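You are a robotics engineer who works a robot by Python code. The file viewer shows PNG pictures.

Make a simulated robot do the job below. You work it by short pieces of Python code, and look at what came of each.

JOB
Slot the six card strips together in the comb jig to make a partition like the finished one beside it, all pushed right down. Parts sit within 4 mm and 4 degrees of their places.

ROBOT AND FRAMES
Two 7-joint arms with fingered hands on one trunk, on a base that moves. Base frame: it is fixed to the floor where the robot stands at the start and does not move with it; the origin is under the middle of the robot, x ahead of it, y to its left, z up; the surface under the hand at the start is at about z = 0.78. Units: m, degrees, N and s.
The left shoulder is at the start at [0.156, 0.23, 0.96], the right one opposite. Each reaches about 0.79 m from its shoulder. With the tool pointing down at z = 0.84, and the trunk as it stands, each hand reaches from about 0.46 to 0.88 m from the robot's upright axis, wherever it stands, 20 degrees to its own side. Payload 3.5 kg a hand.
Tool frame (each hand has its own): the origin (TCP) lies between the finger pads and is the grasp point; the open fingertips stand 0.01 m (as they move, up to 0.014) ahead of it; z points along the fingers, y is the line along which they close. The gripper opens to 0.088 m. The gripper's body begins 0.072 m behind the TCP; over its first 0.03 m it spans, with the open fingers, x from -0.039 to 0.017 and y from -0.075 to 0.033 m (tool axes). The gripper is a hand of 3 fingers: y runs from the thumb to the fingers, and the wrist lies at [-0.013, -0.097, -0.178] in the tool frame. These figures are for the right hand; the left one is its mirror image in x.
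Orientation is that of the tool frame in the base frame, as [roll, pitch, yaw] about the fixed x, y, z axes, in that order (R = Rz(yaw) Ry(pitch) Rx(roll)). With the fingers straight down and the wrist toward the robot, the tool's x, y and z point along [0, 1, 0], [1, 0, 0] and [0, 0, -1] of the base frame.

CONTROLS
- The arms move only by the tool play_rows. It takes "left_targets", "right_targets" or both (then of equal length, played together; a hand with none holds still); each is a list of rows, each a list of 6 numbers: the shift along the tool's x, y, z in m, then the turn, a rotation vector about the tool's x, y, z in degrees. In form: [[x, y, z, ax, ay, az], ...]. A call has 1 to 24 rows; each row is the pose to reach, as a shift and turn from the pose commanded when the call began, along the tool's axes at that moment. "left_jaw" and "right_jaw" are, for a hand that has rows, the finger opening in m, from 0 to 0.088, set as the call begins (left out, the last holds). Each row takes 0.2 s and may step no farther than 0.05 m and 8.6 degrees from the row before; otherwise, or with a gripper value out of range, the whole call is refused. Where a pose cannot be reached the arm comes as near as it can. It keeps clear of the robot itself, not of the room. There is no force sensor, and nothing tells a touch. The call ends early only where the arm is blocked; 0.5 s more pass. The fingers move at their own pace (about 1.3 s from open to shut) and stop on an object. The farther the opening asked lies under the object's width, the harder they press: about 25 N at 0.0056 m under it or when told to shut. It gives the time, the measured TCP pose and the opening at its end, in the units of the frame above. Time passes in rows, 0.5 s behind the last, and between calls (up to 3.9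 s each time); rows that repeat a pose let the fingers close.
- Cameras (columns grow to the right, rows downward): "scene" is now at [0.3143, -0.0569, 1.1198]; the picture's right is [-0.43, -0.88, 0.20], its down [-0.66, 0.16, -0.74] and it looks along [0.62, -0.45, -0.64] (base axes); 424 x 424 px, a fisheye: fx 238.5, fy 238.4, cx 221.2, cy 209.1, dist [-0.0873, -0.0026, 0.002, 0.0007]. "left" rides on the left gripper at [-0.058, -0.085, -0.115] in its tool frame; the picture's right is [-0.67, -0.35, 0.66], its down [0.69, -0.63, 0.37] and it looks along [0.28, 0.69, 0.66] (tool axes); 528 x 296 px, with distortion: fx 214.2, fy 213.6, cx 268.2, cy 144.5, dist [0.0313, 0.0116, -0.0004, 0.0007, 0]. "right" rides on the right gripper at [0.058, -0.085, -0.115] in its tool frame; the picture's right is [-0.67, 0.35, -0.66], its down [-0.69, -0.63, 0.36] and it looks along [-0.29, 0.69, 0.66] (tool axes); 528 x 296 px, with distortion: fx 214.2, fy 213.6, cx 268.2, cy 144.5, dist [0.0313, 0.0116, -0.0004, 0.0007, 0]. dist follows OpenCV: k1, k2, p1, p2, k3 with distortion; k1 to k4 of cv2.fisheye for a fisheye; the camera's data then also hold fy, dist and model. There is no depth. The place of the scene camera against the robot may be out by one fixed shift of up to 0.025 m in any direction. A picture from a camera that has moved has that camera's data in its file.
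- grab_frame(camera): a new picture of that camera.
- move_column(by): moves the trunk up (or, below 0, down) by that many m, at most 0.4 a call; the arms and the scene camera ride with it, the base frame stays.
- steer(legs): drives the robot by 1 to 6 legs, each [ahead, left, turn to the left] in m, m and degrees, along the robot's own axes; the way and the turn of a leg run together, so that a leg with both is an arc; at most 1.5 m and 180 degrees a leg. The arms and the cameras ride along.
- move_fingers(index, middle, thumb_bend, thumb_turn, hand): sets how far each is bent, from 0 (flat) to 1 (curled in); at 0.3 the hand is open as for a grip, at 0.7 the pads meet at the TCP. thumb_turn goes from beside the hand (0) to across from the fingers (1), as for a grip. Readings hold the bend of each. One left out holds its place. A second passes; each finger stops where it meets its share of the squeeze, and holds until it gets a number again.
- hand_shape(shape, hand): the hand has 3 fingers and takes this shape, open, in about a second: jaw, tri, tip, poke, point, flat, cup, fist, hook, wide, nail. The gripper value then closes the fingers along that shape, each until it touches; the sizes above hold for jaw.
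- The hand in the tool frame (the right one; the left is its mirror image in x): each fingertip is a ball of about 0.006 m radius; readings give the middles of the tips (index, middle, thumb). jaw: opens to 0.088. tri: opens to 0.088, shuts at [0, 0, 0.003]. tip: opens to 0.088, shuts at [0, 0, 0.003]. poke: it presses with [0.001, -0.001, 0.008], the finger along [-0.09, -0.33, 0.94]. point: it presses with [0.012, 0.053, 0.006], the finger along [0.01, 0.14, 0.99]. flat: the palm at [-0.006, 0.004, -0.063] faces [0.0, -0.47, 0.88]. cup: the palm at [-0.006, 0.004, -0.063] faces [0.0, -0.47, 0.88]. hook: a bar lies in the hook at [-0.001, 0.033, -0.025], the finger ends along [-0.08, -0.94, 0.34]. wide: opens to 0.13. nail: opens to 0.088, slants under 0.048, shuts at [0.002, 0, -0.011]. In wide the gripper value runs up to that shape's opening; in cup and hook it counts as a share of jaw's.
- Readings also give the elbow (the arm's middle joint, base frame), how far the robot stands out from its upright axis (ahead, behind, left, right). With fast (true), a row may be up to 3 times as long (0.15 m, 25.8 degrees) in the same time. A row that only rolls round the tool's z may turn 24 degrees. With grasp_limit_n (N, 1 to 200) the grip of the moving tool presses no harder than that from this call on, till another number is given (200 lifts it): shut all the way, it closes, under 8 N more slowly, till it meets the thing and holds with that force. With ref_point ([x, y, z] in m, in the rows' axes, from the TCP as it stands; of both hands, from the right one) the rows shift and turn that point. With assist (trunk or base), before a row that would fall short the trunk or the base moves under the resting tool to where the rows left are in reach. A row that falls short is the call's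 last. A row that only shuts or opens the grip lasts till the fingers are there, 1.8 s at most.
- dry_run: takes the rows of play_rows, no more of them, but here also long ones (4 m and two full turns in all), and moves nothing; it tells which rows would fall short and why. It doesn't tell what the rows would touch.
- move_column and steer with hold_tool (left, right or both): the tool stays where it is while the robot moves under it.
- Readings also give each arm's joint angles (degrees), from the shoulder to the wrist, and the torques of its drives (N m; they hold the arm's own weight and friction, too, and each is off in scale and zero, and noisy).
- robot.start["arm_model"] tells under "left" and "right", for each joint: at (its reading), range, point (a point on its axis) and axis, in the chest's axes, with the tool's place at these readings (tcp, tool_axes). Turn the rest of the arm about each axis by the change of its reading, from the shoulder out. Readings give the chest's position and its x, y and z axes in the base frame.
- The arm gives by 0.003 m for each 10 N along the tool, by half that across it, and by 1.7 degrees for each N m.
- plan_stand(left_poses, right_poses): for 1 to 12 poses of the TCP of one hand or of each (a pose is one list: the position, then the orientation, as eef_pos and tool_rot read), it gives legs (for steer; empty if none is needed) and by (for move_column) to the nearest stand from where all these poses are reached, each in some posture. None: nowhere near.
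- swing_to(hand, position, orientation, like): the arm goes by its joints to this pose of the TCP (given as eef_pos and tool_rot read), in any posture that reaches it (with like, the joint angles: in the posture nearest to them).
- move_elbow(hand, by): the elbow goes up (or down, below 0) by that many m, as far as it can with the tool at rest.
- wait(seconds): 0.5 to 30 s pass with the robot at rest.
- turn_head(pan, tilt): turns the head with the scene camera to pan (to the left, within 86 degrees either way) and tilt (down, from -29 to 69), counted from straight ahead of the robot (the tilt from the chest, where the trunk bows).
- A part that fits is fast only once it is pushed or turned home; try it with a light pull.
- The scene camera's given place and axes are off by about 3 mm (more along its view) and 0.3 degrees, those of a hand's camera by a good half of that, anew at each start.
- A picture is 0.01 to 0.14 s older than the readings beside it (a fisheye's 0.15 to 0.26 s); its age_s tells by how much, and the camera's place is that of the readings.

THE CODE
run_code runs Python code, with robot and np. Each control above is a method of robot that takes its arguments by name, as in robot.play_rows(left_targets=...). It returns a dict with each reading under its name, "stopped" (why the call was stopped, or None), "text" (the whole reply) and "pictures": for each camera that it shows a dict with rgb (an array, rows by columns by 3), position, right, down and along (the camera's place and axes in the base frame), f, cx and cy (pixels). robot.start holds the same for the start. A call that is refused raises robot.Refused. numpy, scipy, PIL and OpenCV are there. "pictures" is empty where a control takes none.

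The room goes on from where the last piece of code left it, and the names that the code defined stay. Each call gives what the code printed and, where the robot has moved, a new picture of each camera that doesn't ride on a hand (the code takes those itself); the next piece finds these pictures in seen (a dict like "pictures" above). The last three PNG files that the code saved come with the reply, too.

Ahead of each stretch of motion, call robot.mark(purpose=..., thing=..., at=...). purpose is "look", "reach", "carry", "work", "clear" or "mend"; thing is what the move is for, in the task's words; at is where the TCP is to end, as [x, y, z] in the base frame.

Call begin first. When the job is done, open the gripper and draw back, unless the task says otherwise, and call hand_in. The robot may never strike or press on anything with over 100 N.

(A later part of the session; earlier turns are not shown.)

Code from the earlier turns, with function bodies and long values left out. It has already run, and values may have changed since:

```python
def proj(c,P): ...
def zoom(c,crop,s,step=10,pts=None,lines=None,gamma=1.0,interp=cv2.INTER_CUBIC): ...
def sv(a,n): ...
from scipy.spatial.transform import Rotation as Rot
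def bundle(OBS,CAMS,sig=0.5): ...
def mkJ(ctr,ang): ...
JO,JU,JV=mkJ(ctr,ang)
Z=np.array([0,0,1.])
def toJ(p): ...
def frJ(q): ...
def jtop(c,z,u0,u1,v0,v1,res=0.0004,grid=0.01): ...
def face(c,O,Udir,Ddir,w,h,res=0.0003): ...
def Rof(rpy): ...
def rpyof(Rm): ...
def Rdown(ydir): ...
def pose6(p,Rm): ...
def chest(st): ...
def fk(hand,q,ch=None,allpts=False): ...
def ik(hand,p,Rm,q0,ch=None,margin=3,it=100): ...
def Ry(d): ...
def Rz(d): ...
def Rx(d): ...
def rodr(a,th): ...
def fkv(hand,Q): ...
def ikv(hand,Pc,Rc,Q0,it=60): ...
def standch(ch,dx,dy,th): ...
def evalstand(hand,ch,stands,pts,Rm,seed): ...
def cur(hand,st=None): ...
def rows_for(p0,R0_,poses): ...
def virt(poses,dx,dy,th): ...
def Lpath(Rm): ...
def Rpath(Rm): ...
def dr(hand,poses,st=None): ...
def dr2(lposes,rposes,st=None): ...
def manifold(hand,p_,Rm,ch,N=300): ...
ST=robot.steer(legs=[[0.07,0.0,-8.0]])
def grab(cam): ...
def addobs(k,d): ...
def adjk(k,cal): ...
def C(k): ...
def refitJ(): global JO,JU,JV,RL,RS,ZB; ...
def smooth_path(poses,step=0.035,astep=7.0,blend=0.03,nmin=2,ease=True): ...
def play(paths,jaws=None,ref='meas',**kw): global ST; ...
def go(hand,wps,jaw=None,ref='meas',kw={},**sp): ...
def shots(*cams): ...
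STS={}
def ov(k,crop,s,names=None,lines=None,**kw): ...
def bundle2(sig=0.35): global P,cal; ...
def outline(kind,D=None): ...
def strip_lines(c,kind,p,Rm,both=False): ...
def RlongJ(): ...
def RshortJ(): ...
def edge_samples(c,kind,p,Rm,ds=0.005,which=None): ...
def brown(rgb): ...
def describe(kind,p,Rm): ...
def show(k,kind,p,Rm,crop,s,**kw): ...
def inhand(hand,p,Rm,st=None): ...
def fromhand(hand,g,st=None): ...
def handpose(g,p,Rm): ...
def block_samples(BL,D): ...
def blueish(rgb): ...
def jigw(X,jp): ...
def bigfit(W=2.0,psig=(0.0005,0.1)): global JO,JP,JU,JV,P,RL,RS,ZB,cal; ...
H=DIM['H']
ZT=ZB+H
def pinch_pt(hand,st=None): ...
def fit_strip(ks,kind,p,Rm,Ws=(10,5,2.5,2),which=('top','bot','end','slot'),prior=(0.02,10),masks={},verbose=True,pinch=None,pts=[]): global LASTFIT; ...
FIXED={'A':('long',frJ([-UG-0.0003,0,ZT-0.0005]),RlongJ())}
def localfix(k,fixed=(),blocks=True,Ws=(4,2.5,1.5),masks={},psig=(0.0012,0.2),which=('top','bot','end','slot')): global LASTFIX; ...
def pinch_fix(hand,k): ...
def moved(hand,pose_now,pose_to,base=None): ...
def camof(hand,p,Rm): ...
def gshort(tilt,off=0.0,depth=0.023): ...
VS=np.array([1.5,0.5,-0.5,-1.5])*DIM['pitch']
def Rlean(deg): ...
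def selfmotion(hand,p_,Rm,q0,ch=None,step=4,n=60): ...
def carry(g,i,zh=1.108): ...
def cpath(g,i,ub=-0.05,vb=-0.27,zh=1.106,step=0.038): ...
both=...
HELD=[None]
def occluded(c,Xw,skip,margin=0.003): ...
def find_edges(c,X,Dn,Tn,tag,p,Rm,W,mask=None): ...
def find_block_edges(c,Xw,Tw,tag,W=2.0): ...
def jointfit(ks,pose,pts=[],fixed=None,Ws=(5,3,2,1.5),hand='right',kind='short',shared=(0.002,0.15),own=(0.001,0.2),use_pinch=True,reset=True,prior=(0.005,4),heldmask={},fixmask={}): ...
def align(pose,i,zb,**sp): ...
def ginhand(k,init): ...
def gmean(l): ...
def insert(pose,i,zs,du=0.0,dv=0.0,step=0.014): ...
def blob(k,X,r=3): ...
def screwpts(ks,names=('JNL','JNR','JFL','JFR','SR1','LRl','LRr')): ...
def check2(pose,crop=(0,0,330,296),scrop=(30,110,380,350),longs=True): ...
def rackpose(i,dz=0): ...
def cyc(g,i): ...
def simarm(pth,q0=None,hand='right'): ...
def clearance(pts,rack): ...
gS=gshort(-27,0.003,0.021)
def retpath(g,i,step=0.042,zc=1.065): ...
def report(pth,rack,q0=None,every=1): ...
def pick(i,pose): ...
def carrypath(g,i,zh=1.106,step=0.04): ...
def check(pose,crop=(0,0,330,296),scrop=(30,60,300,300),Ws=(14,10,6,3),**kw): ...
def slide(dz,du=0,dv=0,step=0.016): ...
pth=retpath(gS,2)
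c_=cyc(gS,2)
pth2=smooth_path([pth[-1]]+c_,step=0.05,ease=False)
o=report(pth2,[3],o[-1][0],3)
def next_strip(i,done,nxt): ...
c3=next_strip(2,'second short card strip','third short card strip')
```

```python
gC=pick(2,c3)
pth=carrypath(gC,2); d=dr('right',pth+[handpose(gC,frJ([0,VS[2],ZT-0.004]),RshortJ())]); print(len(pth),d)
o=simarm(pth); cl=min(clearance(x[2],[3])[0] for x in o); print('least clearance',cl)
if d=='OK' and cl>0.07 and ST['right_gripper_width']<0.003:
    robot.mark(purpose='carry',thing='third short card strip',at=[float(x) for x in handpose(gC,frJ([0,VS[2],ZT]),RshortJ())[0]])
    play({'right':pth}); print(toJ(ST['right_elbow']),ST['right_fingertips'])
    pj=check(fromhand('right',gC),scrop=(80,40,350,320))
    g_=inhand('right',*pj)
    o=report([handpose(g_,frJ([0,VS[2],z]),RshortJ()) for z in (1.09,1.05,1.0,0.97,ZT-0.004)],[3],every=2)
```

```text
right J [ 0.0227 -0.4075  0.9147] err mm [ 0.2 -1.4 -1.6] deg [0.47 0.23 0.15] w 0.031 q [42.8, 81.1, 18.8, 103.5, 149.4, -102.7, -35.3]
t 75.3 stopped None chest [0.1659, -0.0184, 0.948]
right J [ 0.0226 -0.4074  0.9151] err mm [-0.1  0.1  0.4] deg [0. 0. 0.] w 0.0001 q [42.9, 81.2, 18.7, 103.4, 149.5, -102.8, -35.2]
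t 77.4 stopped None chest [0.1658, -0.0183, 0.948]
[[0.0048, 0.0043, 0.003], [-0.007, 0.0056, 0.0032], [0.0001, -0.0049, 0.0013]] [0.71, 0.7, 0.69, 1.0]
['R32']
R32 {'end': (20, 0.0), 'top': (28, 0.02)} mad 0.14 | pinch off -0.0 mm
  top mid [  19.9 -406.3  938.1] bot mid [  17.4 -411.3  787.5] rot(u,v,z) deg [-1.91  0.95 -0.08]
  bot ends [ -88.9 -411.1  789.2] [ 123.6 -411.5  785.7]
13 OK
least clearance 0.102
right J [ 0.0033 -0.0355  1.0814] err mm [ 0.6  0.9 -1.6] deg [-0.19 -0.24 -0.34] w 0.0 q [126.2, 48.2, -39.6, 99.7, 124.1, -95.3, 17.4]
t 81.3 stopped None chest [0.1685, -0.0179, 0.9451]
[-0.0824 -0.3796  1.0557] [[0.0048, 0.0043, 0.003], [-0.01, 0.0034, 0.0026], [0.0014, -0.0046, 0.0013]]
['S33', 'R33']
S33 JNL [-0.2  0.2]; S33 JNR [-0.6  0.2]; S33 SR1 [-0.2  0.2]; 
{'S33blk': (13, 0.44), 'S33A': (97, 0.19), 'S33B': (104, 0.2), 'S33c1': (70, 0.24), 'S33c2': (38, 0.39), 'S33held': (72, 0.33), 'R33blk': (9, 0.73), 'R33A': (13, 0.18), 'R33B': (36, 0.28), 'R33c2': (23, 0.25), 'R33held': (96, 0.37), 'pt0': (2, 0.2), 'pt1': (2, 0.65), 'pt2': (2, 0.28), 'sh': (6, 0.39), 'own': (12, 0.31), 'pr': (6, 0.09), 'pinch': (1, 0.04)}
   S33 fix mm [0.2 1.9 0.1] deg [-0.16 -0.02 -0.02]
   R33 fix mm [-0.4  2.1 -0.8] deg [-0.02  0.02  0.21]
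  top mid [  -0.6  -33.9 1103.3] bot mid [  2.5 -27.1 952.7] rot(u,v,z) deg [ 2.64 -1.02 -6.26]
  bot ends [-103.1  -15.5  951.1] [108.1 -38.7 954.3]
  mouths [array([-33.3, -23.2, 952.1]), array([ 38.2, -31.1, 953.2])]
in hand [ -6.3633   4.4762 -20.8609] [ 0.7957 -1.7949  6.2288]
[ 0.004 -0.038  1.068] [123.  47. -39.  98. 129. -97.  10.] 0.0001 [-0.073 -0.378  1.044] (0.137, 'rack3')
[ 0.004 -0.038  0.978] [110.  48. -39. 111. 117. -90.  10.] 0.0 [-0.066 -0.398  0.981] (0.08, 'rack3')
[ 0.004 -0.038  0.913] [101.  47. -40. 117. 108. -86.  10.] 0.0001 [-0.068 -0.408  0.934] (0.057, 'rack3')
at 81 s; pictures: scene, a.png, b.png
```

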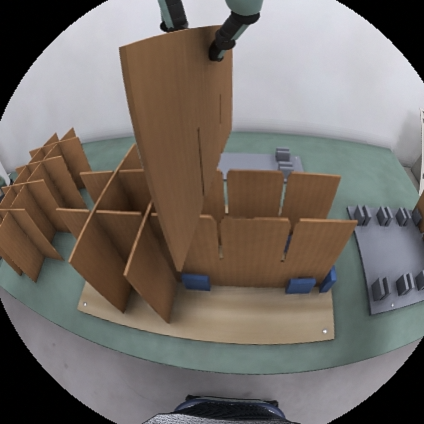

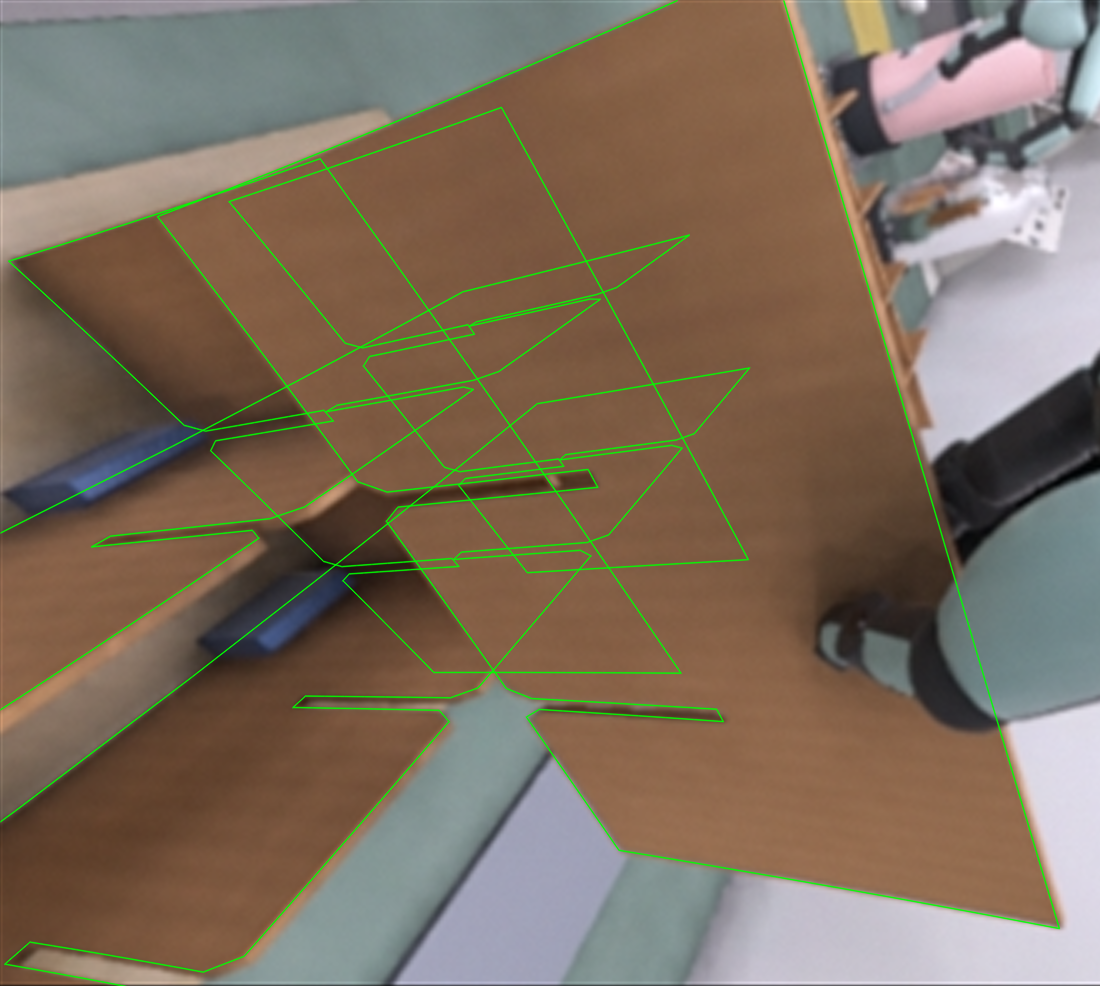

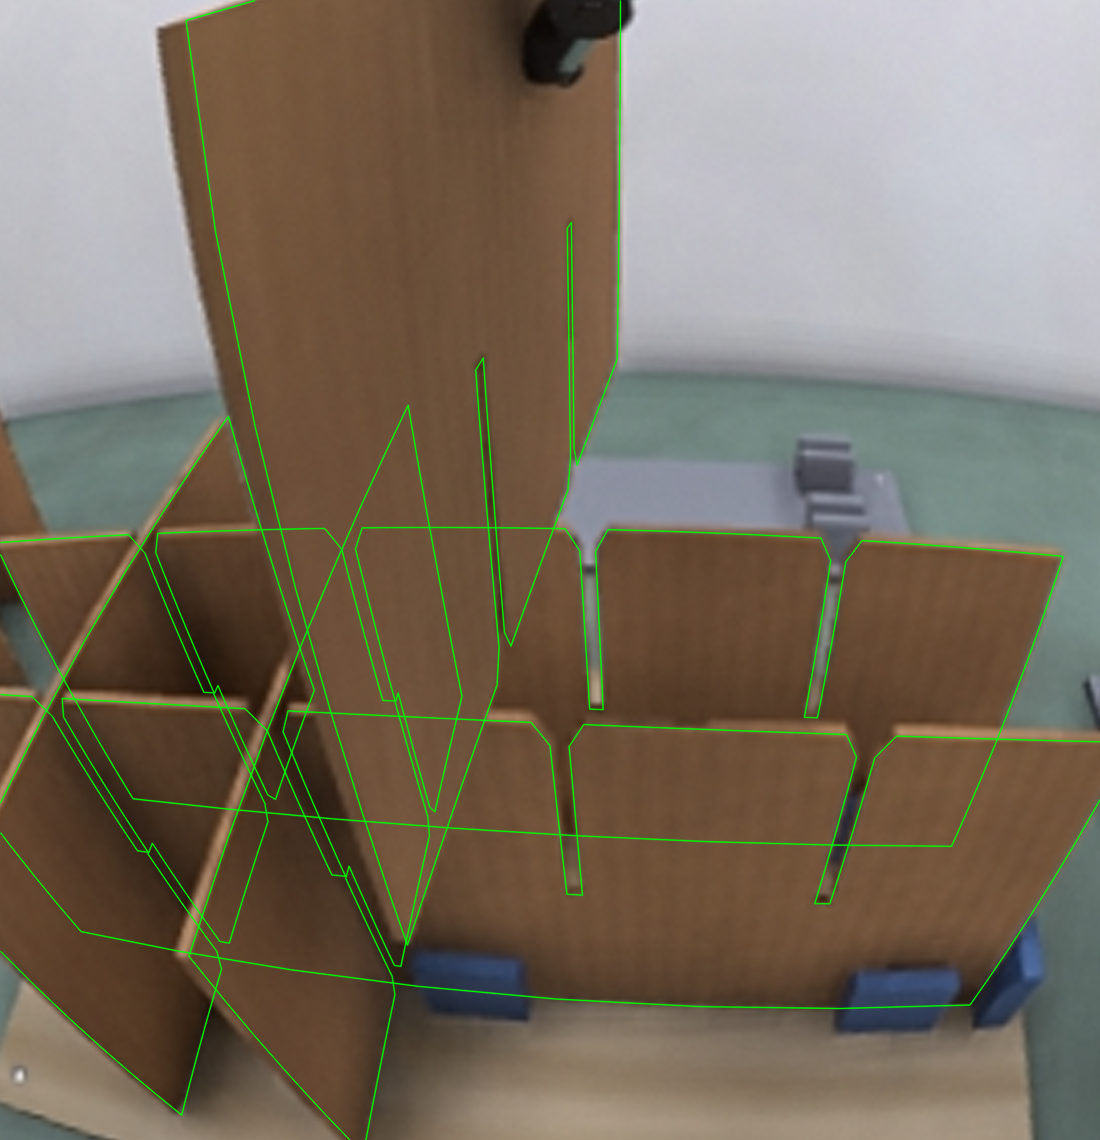

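```python
g_=inhand('right',*pj)
ST=robot.move_elbow(hand='right',by=0.025); print(toJ(ST['right_elbow']),ST['right_joint angles'],toJ(ST['right_eef_pos']),ST['stopped'])
pj=fromhand('right',g_); describe('short',*pj)
ex=align(pj,2,ZT+0.003,step=0.006,astep=2.0)
pj=check(ex,scrop=(80,40,350,320))
g_=inhand('right',*pj)
o=report([handpose(g_,frJ([0,VS[2],z]),RshortJ()) for z in (1.09,1.05,1.0,0.97,ZT-0.004)],[3],every=2)
```

```text
[-0.096  -0.3967  1.0778] [131.9, 53.1, -48.8, 99.8, 126.4, -86.1, 12.7] [ 0.0055 -0.0357  1.0797] None
  top mid [   1.6  -34.  1101.6] bot mid [  4.7 -27.2 951. ] rot(u,v,z) deg [ 2.64 -1.02 -6.26]
  bot ends [-100.9  -15.6  949.4] [110.3 -38.9 952.6]
right J [ 0.0014 -0.0376  1.0726] err mm [-2.3  0.6  1.8] deg [-0.02  0.31  0.05] w 0.0 q [130.1, 52.0, -47.6, 97.6, 132.2, -88.9, 5.8]
t 83.4 stopped None chest [0.168, -0.017, 0.9448]
[[0.0048, 0.0043, 0.003], [-0.0107, 0.0037, 0.0026], [-0.0005, -0.0048, 0.0014]] [11.67, 2.56, 4.62, -1.87, -0.06, 0.28, -0.01]
['S34', 'R34']
S34 JNL [-0.2  0. ]; S34 JNR [-0.6 -0. ]; S34 SR1 [-0.3 -0. ]; 
{'S34blk': (11, 0.32), 'S34A': (100, 0.23), 'S34B': (106, 0.2), 'S34c1': (81, 0.33), 'S34c2': (58, 0.34), 'S34held': (80, 0.34), 'R34blk': (8, 0.34), 'R34A': (17, 0.5), 'R34B': (51, 0.27), 'R34c2': (13, 0.93), 'R34held': (88, 0.25), 'pt0': (2, 0.11), 'pt1': (2, 0.83), 'pt2': (2, 0.44), 'sh': (6, 0.28), 'own': (12, 0.34), 'pr': (6, 0.12), 'pinch': (1, 1.86)}
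   S34 fix mm [0.1 1.8 0.2] deg [-0.16 -0.01 -0.04]
   R34 fix mm [-0.4  1.   1.3] deg [ 0.16  0.1  -0.04]
  top mid [  -1.5  -37.7 1097.3] bot mid [ -1.7 -38.5 946.5] rot(u,v,z) deg [-0.29  0.07  1.26]
  bot ends [-107.9  -40.8  946.6] [104.5 -36.2 946.4]
  mouths [array([-37.7, -39.3, 946.6]), array([ 34.3, -37.7, 946.5])]
in hand [ -7.9565   2.2491 -23.439 ] [ 0.5101 -1.8886  5.0012]
[ 0.003 -0.036  1.065] [129.  52. -48.  99. 130. -87.   6.] 0.0 [-0.088 -0.393  1.067] (0.147, 'rack3')
[ 0.003 -0.036  0.975] [117.  54. -49. 112. 117. -79.   8.] 0.0 [-0.08  -0.414  1.015] (0.093, 'rack3')
[ 0.003 -0.036  0.91 ] [108.  54. -51. 118. 107. -73.   8.] 0.0002 [-0.077 -0.424  0.974] (0.055, 'rack3')
at 83 s; pictures: scene, a.png, b.png
```

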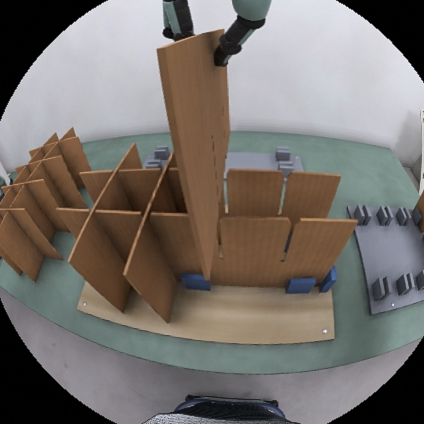

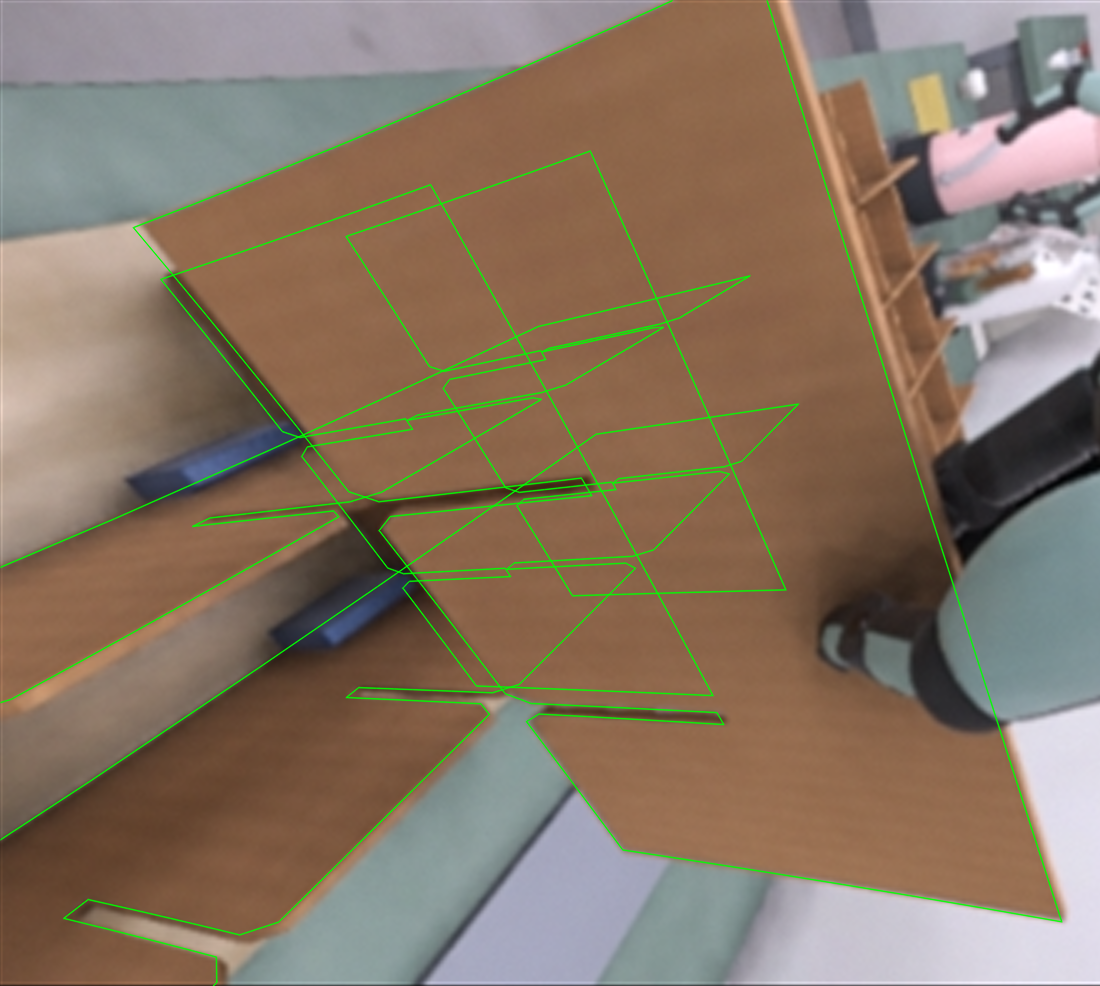

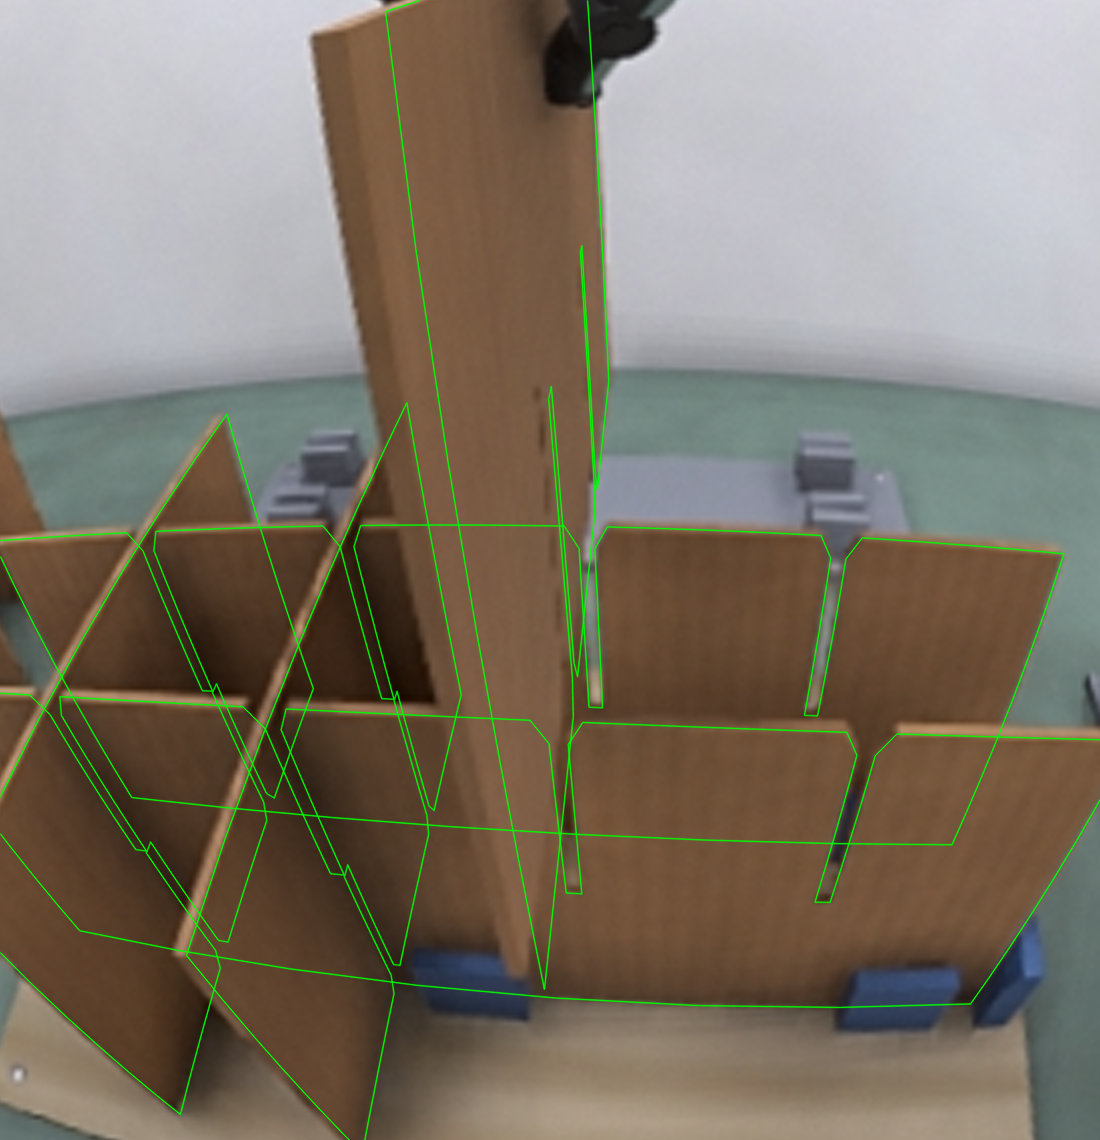

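```python
g33=ginhand('R33',gC); g34=ginhand('R34',g33)
for g_ in (g33,g34): print(g_[0]*1000,np.degrees(Rot.from_matrix(g_[1]@gS[1].T).as_rotvec()))
ks=['S34','R34']; pj=jointfit(ks,fromhand('right',g34),screwpts(ks[:1]),Ws=(3,2,1.5))
sv(np.hstack([both('R34',pj,(0,0,330,296),2.6)[:765],both('S34',pj,(130,20,290,300),2.74)[:765]]),'a.png')
def circ(c,X,r):
    d=X-c['position']; d/=np.linalg.norm(d); a=np.cross(d,Z); a/=np.linalg.norm(a); b=np.cross(d,a); th=np.linspace(0,2*np.pi,40)
    return proj(c,X+r*(np.cos(th)[:,None]*a+np.sin(th)[:,None]*b))
c=C('S10'); el=np.array(STS['S10']['left_elbow']); a=zoom(c,(0,60,140,280),4,step=0,lines=[circ(c,el,r_) for r_ in (0.04,0.05)])
c=C('S24'); el=np.array(STS['S24']['right_elbow']); b=zoom(c,(284,110,424,330),4,step=0,lines=[circ(c,el,r_) for r_ in (0.04,0.05)])
sv(np.hstack([a,b]),'b.png')
g_=inhand('right',*pj); pth=[handpose(g_,frJ([0,VS[2],z]),RshortJ()) for z in (1.09,1.05,1.0,0.98,0.96,ZT-0.004)]
for qq,el in selfmotion('right',*cur('right'),ST['right_joint angles'],step=4,n=12)[::2]:
    o=simarm(pth,qq); print(np.round(qq),toJ(el),'-> end',toJ(o[-1][2][3]),min(clearance(x[2],[3]) for x in o),np.round(o[-1][0]))
```

```text
[ -6.9873   2.9109 -21.3037] [ 1.0728 -1.9781  6.8609]
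[ -7.3272   2.6508 -22.2756] [ 1.1339 -2.0033  5.6429]
S34 JNL [ 0.  -0.1]; S34 JNR [-0.4 -0.2]; S34 SR1 [ 0.1 -0.2]; 
{'S34blk': (11, 0.28), 'S34A': (99, 0.24), 'S34B': (109, 0.21), 'S34c1': (81, 0.32), 'S34c2': (58, 0.34), 'S34held': (85, 0.33), 'R34blk': (6, 0.4), 'R34A': (17, 0.43), 'R34B': (51, 0.24), 'R34c2': (15, 0.72), 'R34held': (95, 0.18), 'pt0': (2, 0.07), 'pt1': (2, 0.74), 'pt2': (2, 0.47), 'sh': (6, 0.15), 'own': (12, 0.3), 'pr': (6, 0.06), 'pinch': (1, 0.07)}
   S34 fix mm [0.3 1.8 0.4] deg [-0.16  0.04 -0.04]
   R34 fix mm [-0.4  0.8  0.5] deg [0.17 0.03 0.04]
  top mid [  -2.2  -36.4 1097. ] bot mid [ -2.2 -37.3 946.2] rot(u,v,z) deg [-0.35  0.01  0.47]
  bot ends [-108.4  -38.2  946.2] [104.1 -36.4 946.2]
  mouths [array([-38.2, -37.6, 946.2]), array([ 33.8, -37. , 946.2])]
[149.  61. -78.  98. 143. -67. -12.] [-0.1424 -0.4115  1.1393] -> end [-0.1181 -0.4334  1.0866] (0.13, 'A') [136.  63. -87. 118. 112. -42.  -5.]
[146.  60. -73.  98. 141. -70.  -9.] [-0.1333 -0.4107  1.1287] -> end [-0.1103 -0.436   1.0689] (0.13, 'A') [131.  63. -80. 118. 111. -47.  -3.]
[142.  59. -67.  98. 139. -73.  -6.] [-0.1242 -0.409   1.1177] -> end [-0.1029 -0.4371  1.0507] (0.118, 'rack3') [126.  62. -74. 118. 110. -52.  -1.]
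[139.  58. -62.  98. 137. -77.  -3.] [-0.1151 -0.4062  1.1063] -> end [-0.0959 -0.4366  1.032 ] (0.099, 'rack3') [121.  60. -68. 118. 109. -57.   1.]
[135.  56. -57.  97. 135. -80.  -0.] [-0.1063 -0.4024  1.0946] -> end [-0.0893 -0.4346  1.0127] (0.081, 'rack3') [116.  59. -62. 118. 108. -62.   3.]
[132.  54. -52.  97. 134. -85.   2.] [-0.0976 -0.3973  1.0827] -> end [-0.0831 -0.4308  0.9926] (0.065, 'rack3') [112.  56. -56. 118. 108. -68.   5.]
[129.  52. -48.  97. 132. -89.   5.] [-0.0893 -0.3911  1.0705] -> end [-0.0776 -0.4251  0.972 ] (0.053, 'rack3') [108.  54. -50. 118. 107. -74.   7.]
[127.  50. -43.  97. 131. -93.   8.] [-0.0815 -0.3836  1.0583] -> end [-0.0727 -0.4173  0.9511] (0.05, 'rack3') [104.  51. -45. 117. 107. -80.   8.]
[124.  47. -38.  97. 130. -98.  10.] [-0.0742 -0.3749  1.0461] -> end [-0.0688 -0.4073  0.9302] (0.059, 'rack3') [100.  47. -40. 117. 107. -86.  10.]
[ 122.   44.  -34.   97.  129. -103.   13.] [-0.0677 -0.365   1.0342] -> end [-0.0659 -0.3952  0.9096] (0.071, 'rack3') [ 97.  43. -35. 117. 107. -92.  12.]
[ 120.   41.  -30.   97.  128. -108.   16.] [-0.062  -0.3541  1.0227] -> end [-0.0643 -0.3812  0.8899] (0.086, 'rack3') [ 94.  39. -31. 117. 107. -99.  13.]
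[ 118.   38.  -26.   96.  128. -113.   19.] [-0.0572 -0.3422  1.0117] -> end [-0.0639 -0.3653  0.8713] (0.081, 'A') [  92.   35.  -27.  117.  108. -106.   15.]
[ 117.   35.  -22.   96.  128. -119.   22.] [-0.0533 -0.3296  1.0014] -> end [-0.0649 -0.3479  0.8543] (0.072, 'A') [  90.   30.  -23.  117.  108. -113.   17.]
at 83 s; pictures: a.png, b.png
```

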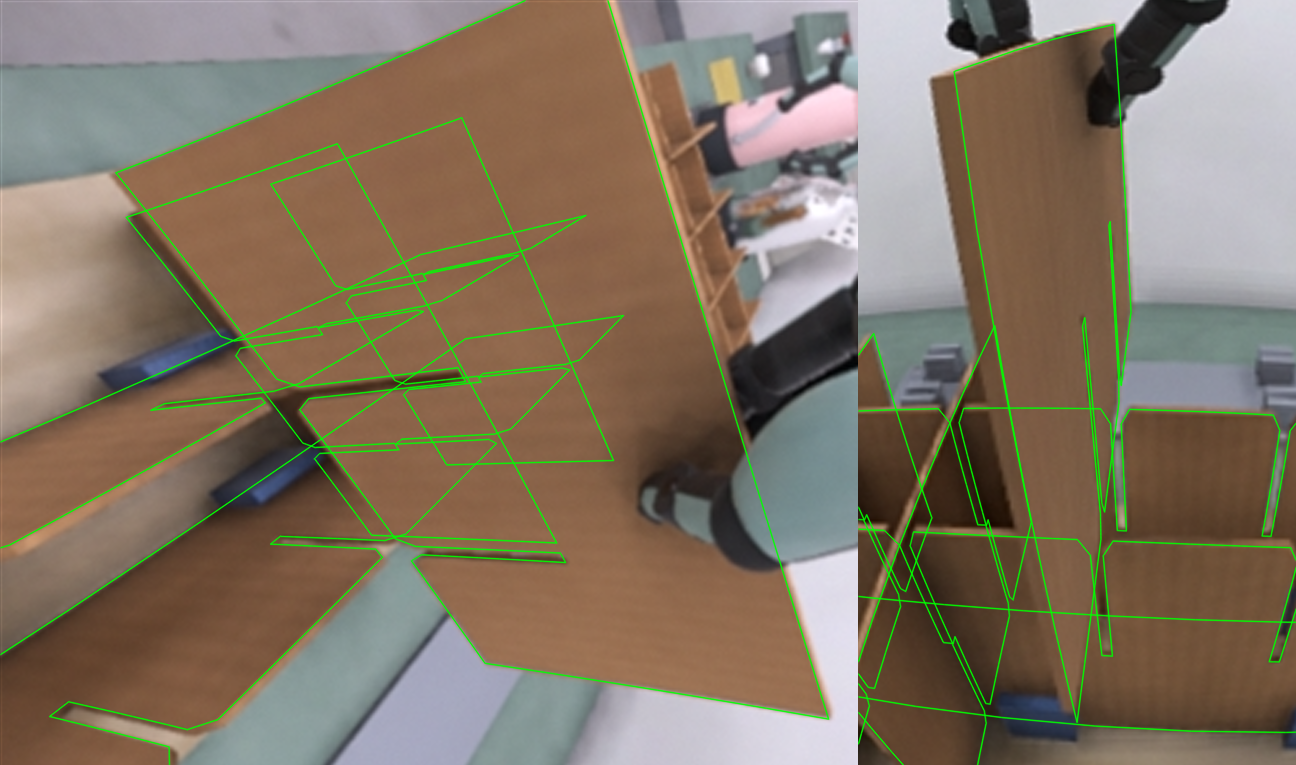

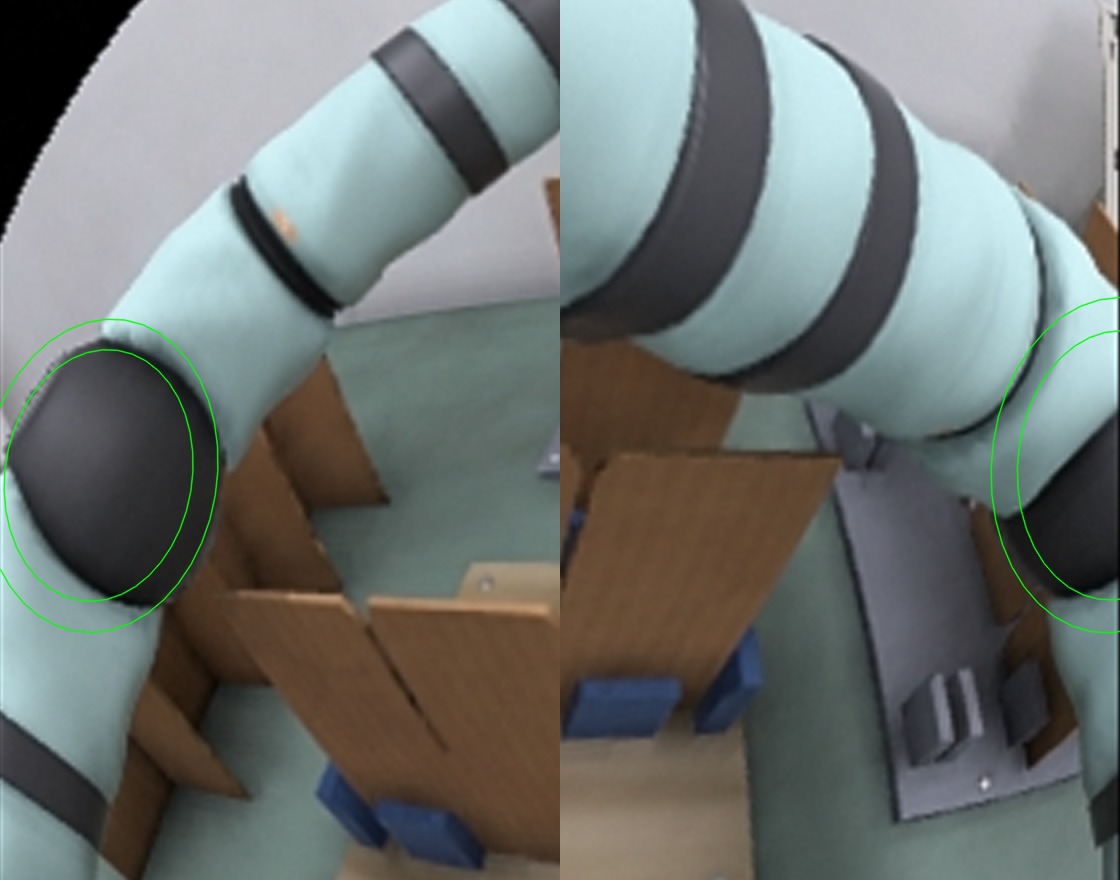

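```python
fin=handpose(g_,frJ([0,VS[2],ZT-0.004]),RshortJ())
def retpath2(start,g,i,zc,uc=0.015,step=0.042):
    p_,R_=start; hv=handpose(g,*rackpose(i,0.055)); v0=toJ(p_)[1]
    a=p_.copy(); a[2]=zc-0.03; b=frJ([min(0,uc),v0-0.07,zc]); c=frJ([uc,-0.27,zc])
    return smooth_path([(p_,R_),(a-JU*0.004,R_),(b,hv[1]),(c,hv[1]),hv],step=step,blend=0.04)
for q0 in ([122,44,-34,97,129,-103,13],[120,41,-30,97,128,-108,16],[139,58,-62,98,137,-77,-3]):
    qq=ik('right',*cur('right'),q0)[0]; o=simarm(pth,qq); print(q0,'push',min(clearance(x[2],[3]) for x in o))
    for zc,uc in ((1.065,0.015),(1.10,0.015),(1.09,-0.04),(1.12,-0.02)):
        rp_=retpath2(fin,gS,3,zc,uc); o2=simarm(rp_,o[-1][0])
        print('   ',zc,uc,len(rp_),min(clearance(x[2],[3]) for x in o2),np.round(o2[-1][0]),'maxj5',round(max(x[0][4] for x in o2)),'err',round(max(x[1] for x in o2),4),toJ(o2[-1][2][3]))
```

```text
[122, 44, -34, 97, 129, -103, 13] push (0.071, 'rack3')
    1.065 0.015 16 (0.074, 'rack3') [  54.   84.   18.   87.  162. -122.  -30.] maxj5 162 err 0.0002 [-0.2507 -0.582   0.9277]
    1.1 0.015 17 (0.074, 'rack3') [  54.   85.   18.   87.  162. -122.  -31.] maxj5 162 err 0.0002 [-0.2522 -0.5825  0.9292]
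    1.09 -0.04 17 (0.074, 'rack3') [  56.   82.   19.   87.  161. -126.  -27.] maxj5 161 err 0.0002 [-0.2437 -0.5791  0.9206]
    1.12 -0.02 18 (0.074, 'rack3') [  54.   84.   18.   87.  162. -123.  -30.] maxj5 162 err 0.0002 [-0.2498 -0.5816  0.9267]
[120, 41, -30, 97, 128, -108, 16] push (0.086, 'rack3')
    1.065 0.015 16 (0.064, 'rack3') [  58.   80.   21.   88.  162. -130.  -23.] maxj5 162 err 0.0002 [-0.2343 -0.5747  0.9119]
    1.1 0.015 17 (0.087, 'rack3') [  58.   80.   21.   88.  162. -130.  -23.] maxj5 162 err 0.0002 [-0.2343 -0.5746  0.9119]
    1.09 -0.04 17 (0.088, 'rack3') [  59.   78.   22.   88.  162. -134.  -19.] maxj5 162 err 0.0002 [-0.2271 -0.5709  0.9058]
    1.12 -0.02 18 (0.088, 'rack3') [  58.   79.   21.   88.  162. -132.  -21.] maxj5 162 err 0.0002 [-0.231 -0.573  0.909]
[139, 58, -62, 98, 137, -77, -3] push (0.099, 'rack3')
    1.065 0.015 16 (0.11, 'rack3') [  50.   90.   16.   87.  163. -114.  -38.] maxj5 163 err 0.0002 [-0.2692 -0.5877  0.9489]
    1.1 0.015 17 (0.11, 'rack3') [  50.   90.   16.   87.  163. -114.  -38.] maxj5 163 err 0.0002 [-0.269  -0.5876  0.9487]
    1.09 -0.04 17 (0.11, 'rack3') [  50.   90.   16.   87.  163. -114.  -38.] maxj5 163 err 0.0002 [-0.269  -0.5876  0.9487]
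    1.12 -0.02 18 (0.11, 'rack3') [  51.   89.   16.   87.  163. -116.  -36.] maxj5 163 err 0.0002 [-0.265  -0.5866  0.9438]
at 83 s; pictures: none, as the robot has not moved
```

```python
g_=inhand('right',*pj)
ST=robot.move_elbow(hand='right',by=0.035); print(toJ(ST['right_elbow']),ST['right_joint angles'],toJ(ST['right_eef_pos']),ST['stopped'])
pj=check(fromhand('right',g_),scrop=(110,20,310,300),Ws=(8,5,3))
g_=inhand('right',*pj)
o=report([handpose(g_,frJ([0,VS[2],z]),RshortJ()) for z in (1.09,1.05,1.0,0.97,ZT-0.004)],[3],every=2)
```

```text
[-0.1127 -0.4063  1.1001] [137.0, 56.7, -59.2, 98.1, 135.6, -78.9, -0.8] [ 0.0009 -0.0374  1.0724] None
['S35', 'R35']
S35 JNL [-0.7  0.4]; S35 JNR [-0.5  0.7]; S35 SR1 [-0.2  0.6]; 
{'S35blk': (12, 0.67), 'S35A': (102, 0.19), 'S35B': (107, 0.19), 'S35c1': (80, 0.29), 'S35c2': (62, 0.55), 'S35held': (85, 0.29), 'R35blk': (9, 0.28), 'R35A': (17, 0.27), 'R35B': (51, 0.15), 'R35c2': (11, 0.32), 'R35held': (99, 0.26), 'pt0': (2, 0.2), 'pt1': (2, 0.86), 'pt2': (2, 0.32), 'sh': (6, 0.6), 'own': (12, 0.21), 'pr': (6, 0.08), 'pinch': (1, 1.07)}
   S35 fix mm [ 1.2  2.1 -0.5] deg [-0.21 -0.06 -0.04]
   R35 fix mm [ 1.2  2.1 -0.6] deg [-0.02  0.12  0.19]
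  top mid [  -1.7  -35.5 1095.9] bot mid [ -1.9 -38.4 945.1] rot(u,v,z) deg [-1.09  0.12  1.67]
  bot ends [-108.1  -41.5  945.4] [104.3 -35.3 944.9]
  mouths [array([-37.9, -39.4, 945.2]), array([ 34. , -37.3, 945.1])]
in hand [ -8.0093   4.1549 -21.9186] [ 1.0061 -1.6202  4.2156]
[ 0.003 -0.038  1.066] [135.  58. -60. 100. 133. -76.   0.] 0.0 [-0.111 -0.409  1.097] (0.168, 'rack3')
[ 0.003 -0.038  0.976] [125.  60. -62. 113. 118. -66.   2.] 0.0 [-0.101 -0.43   1.055] (0.124, 'rack3')
[ 0.003 -0.038  0.911] [118.  60. -65. 119. 106. -59.   5.] 0.0002 [-0.095 -0.438  1.023] (0.09, 'rack3')
at 84 s; pictures: scene, a.png, b.png
```

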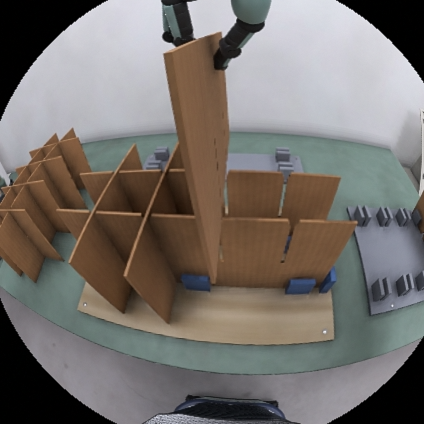

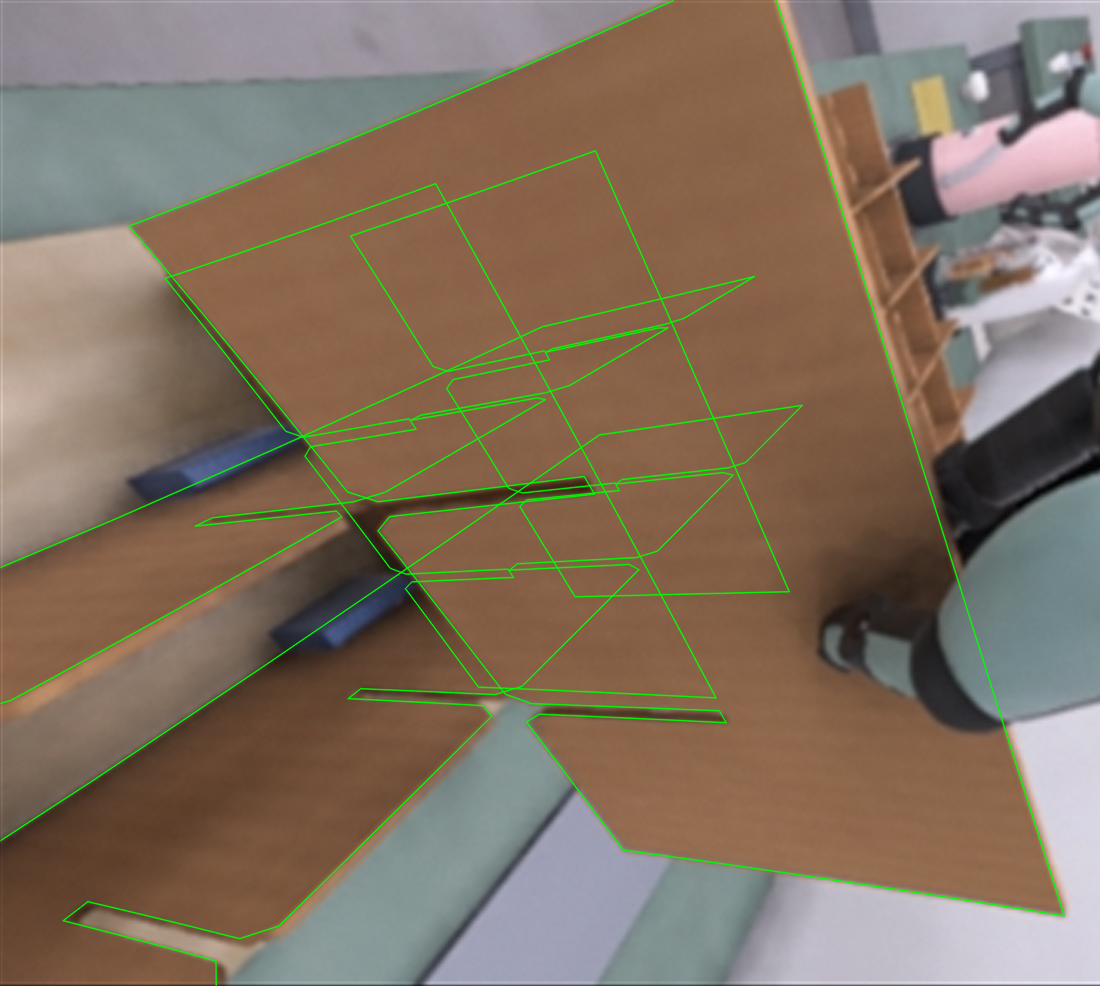

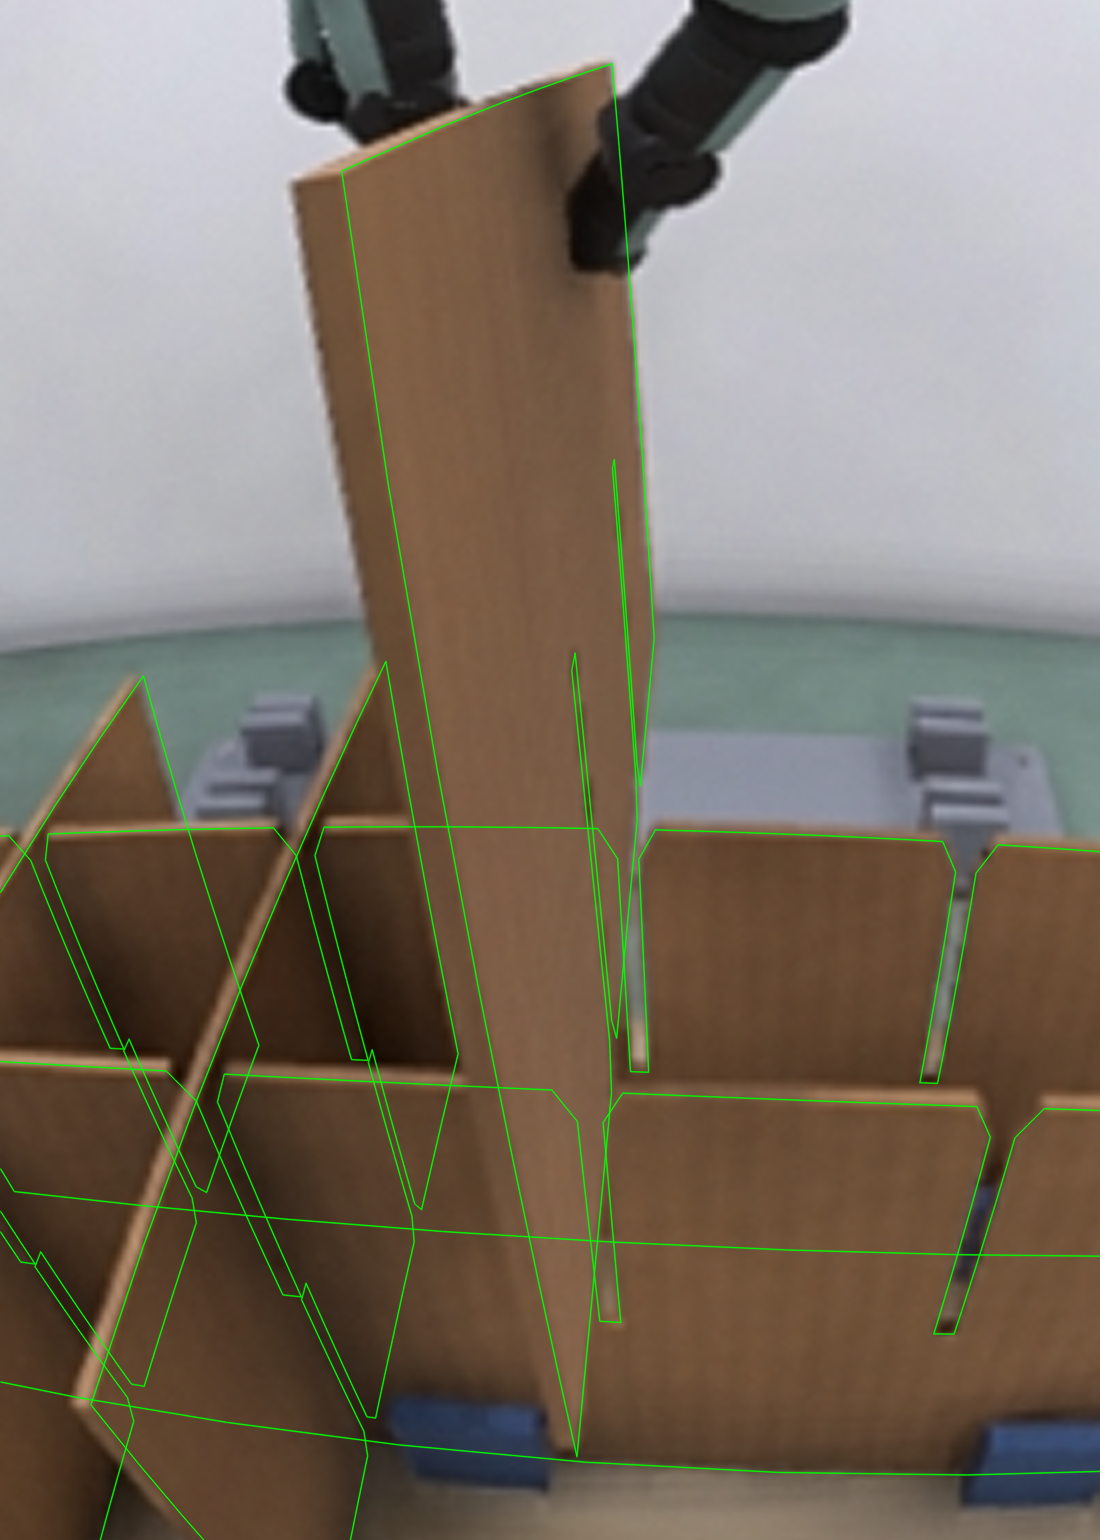

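```python
pm=(pj[0]+JV*(-0.0003),Rot.from_rotvec(np.radians(0.3)*JU-np.radians(0.5)*Z).as_matrix()@pj[1]); describe('short',*pm)
ex=insert(pm,2,[ZT-0.001,0.873],du=-0.0012,dv=-0.0005,step=0.016)
print('elbow',toJ(ST['right_elbow']))
pj=check2(ex)
```

```text
top mid [  -1.7  -35.8 1095.9] bot mid [ -2.  -37.9 945.1] rot(u,v,z) deg [-0.79  0.12  1.17]
  bot ends [-108.2  -40.1  945.4] [104.3 -35.7 944.9]
right J [ 0.0032 -0.0369  1.0012] err mm [1.8 1.  0.9] deg [-0.06  0.08  0.42] w 0.0 q [128.9, 59.6, -61.1, 110.0, 123.6, -68.6, 1.3]
t 86.2 stopped None chest [0.1671, -0.0162, 0.9474]
[[0.0043, 0.0025, 0.0032], [-0.0082, 0.0037, 0.0022], [-0.0014, -0.0063, 0.0017]] [11.18, 2.86, 5.29, -2.36, -0.02, 0.32, -0.03]
elbow [-0.1046 -0.4257  1.0672]
['S36', 'R36']
S36 JNL [-0.6  0.2]; S36 JNR [-0.6  0.5]; S36 SR1 [-0.3 -0. ]; 
{'S36blk': (12, 0.18), 'S36held': (63, 0.26), 'R36held': (91, 0.27), 'pt0': (2, 0.28), 'pt1': (2, 0.6), 'pt2': (2, 0.14), 'sh': (6, 0.31), 'own': (12, 0.44), 'pr': (6, 0.13), 'pinch': (1, 1.32)}
   S36 fix mm [ 0.9 -0.2 -0.2] deg [ 0.08  0.08 -0.13]
   R36 fix mm [ 1.9 -0.5  0.6] deg [-0.18 -0.1   0.47]
  top mid [   0.5  -38.1 1024.5] bot mid [  0.5 -47.4 874.1] rot(u,v,z) deg [-3.53  0.19  6.13]
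  bot ends [-105.1  -58.8  874.8] [106.1 -36.1 873.4]
  mouths [array([-35.3, -51.3, 874.3]), array([ 36.3, -43.6, 873.8])]
A  top mid [-36.4  -2.4 936.7] bot mid [-35.9  -1.6 786. ] rot(u,v,z) deg [ 0.31 -0.19  0.04]
  bot ends [ -35.8 -179.8  785. ] [-36.  176.6 786.9]
B  top mid [ 35.   -1.7 934.2] bot mid [ 36.2  -1.3 783.5] rot(u,v,z) deg [ 0.17 -0.48 -0.08]
  bot ends [  36.  -179.5  782.9] [ 36.5 177.  784. ]
at 86 s; pictures: scene, a.png, b.png
```

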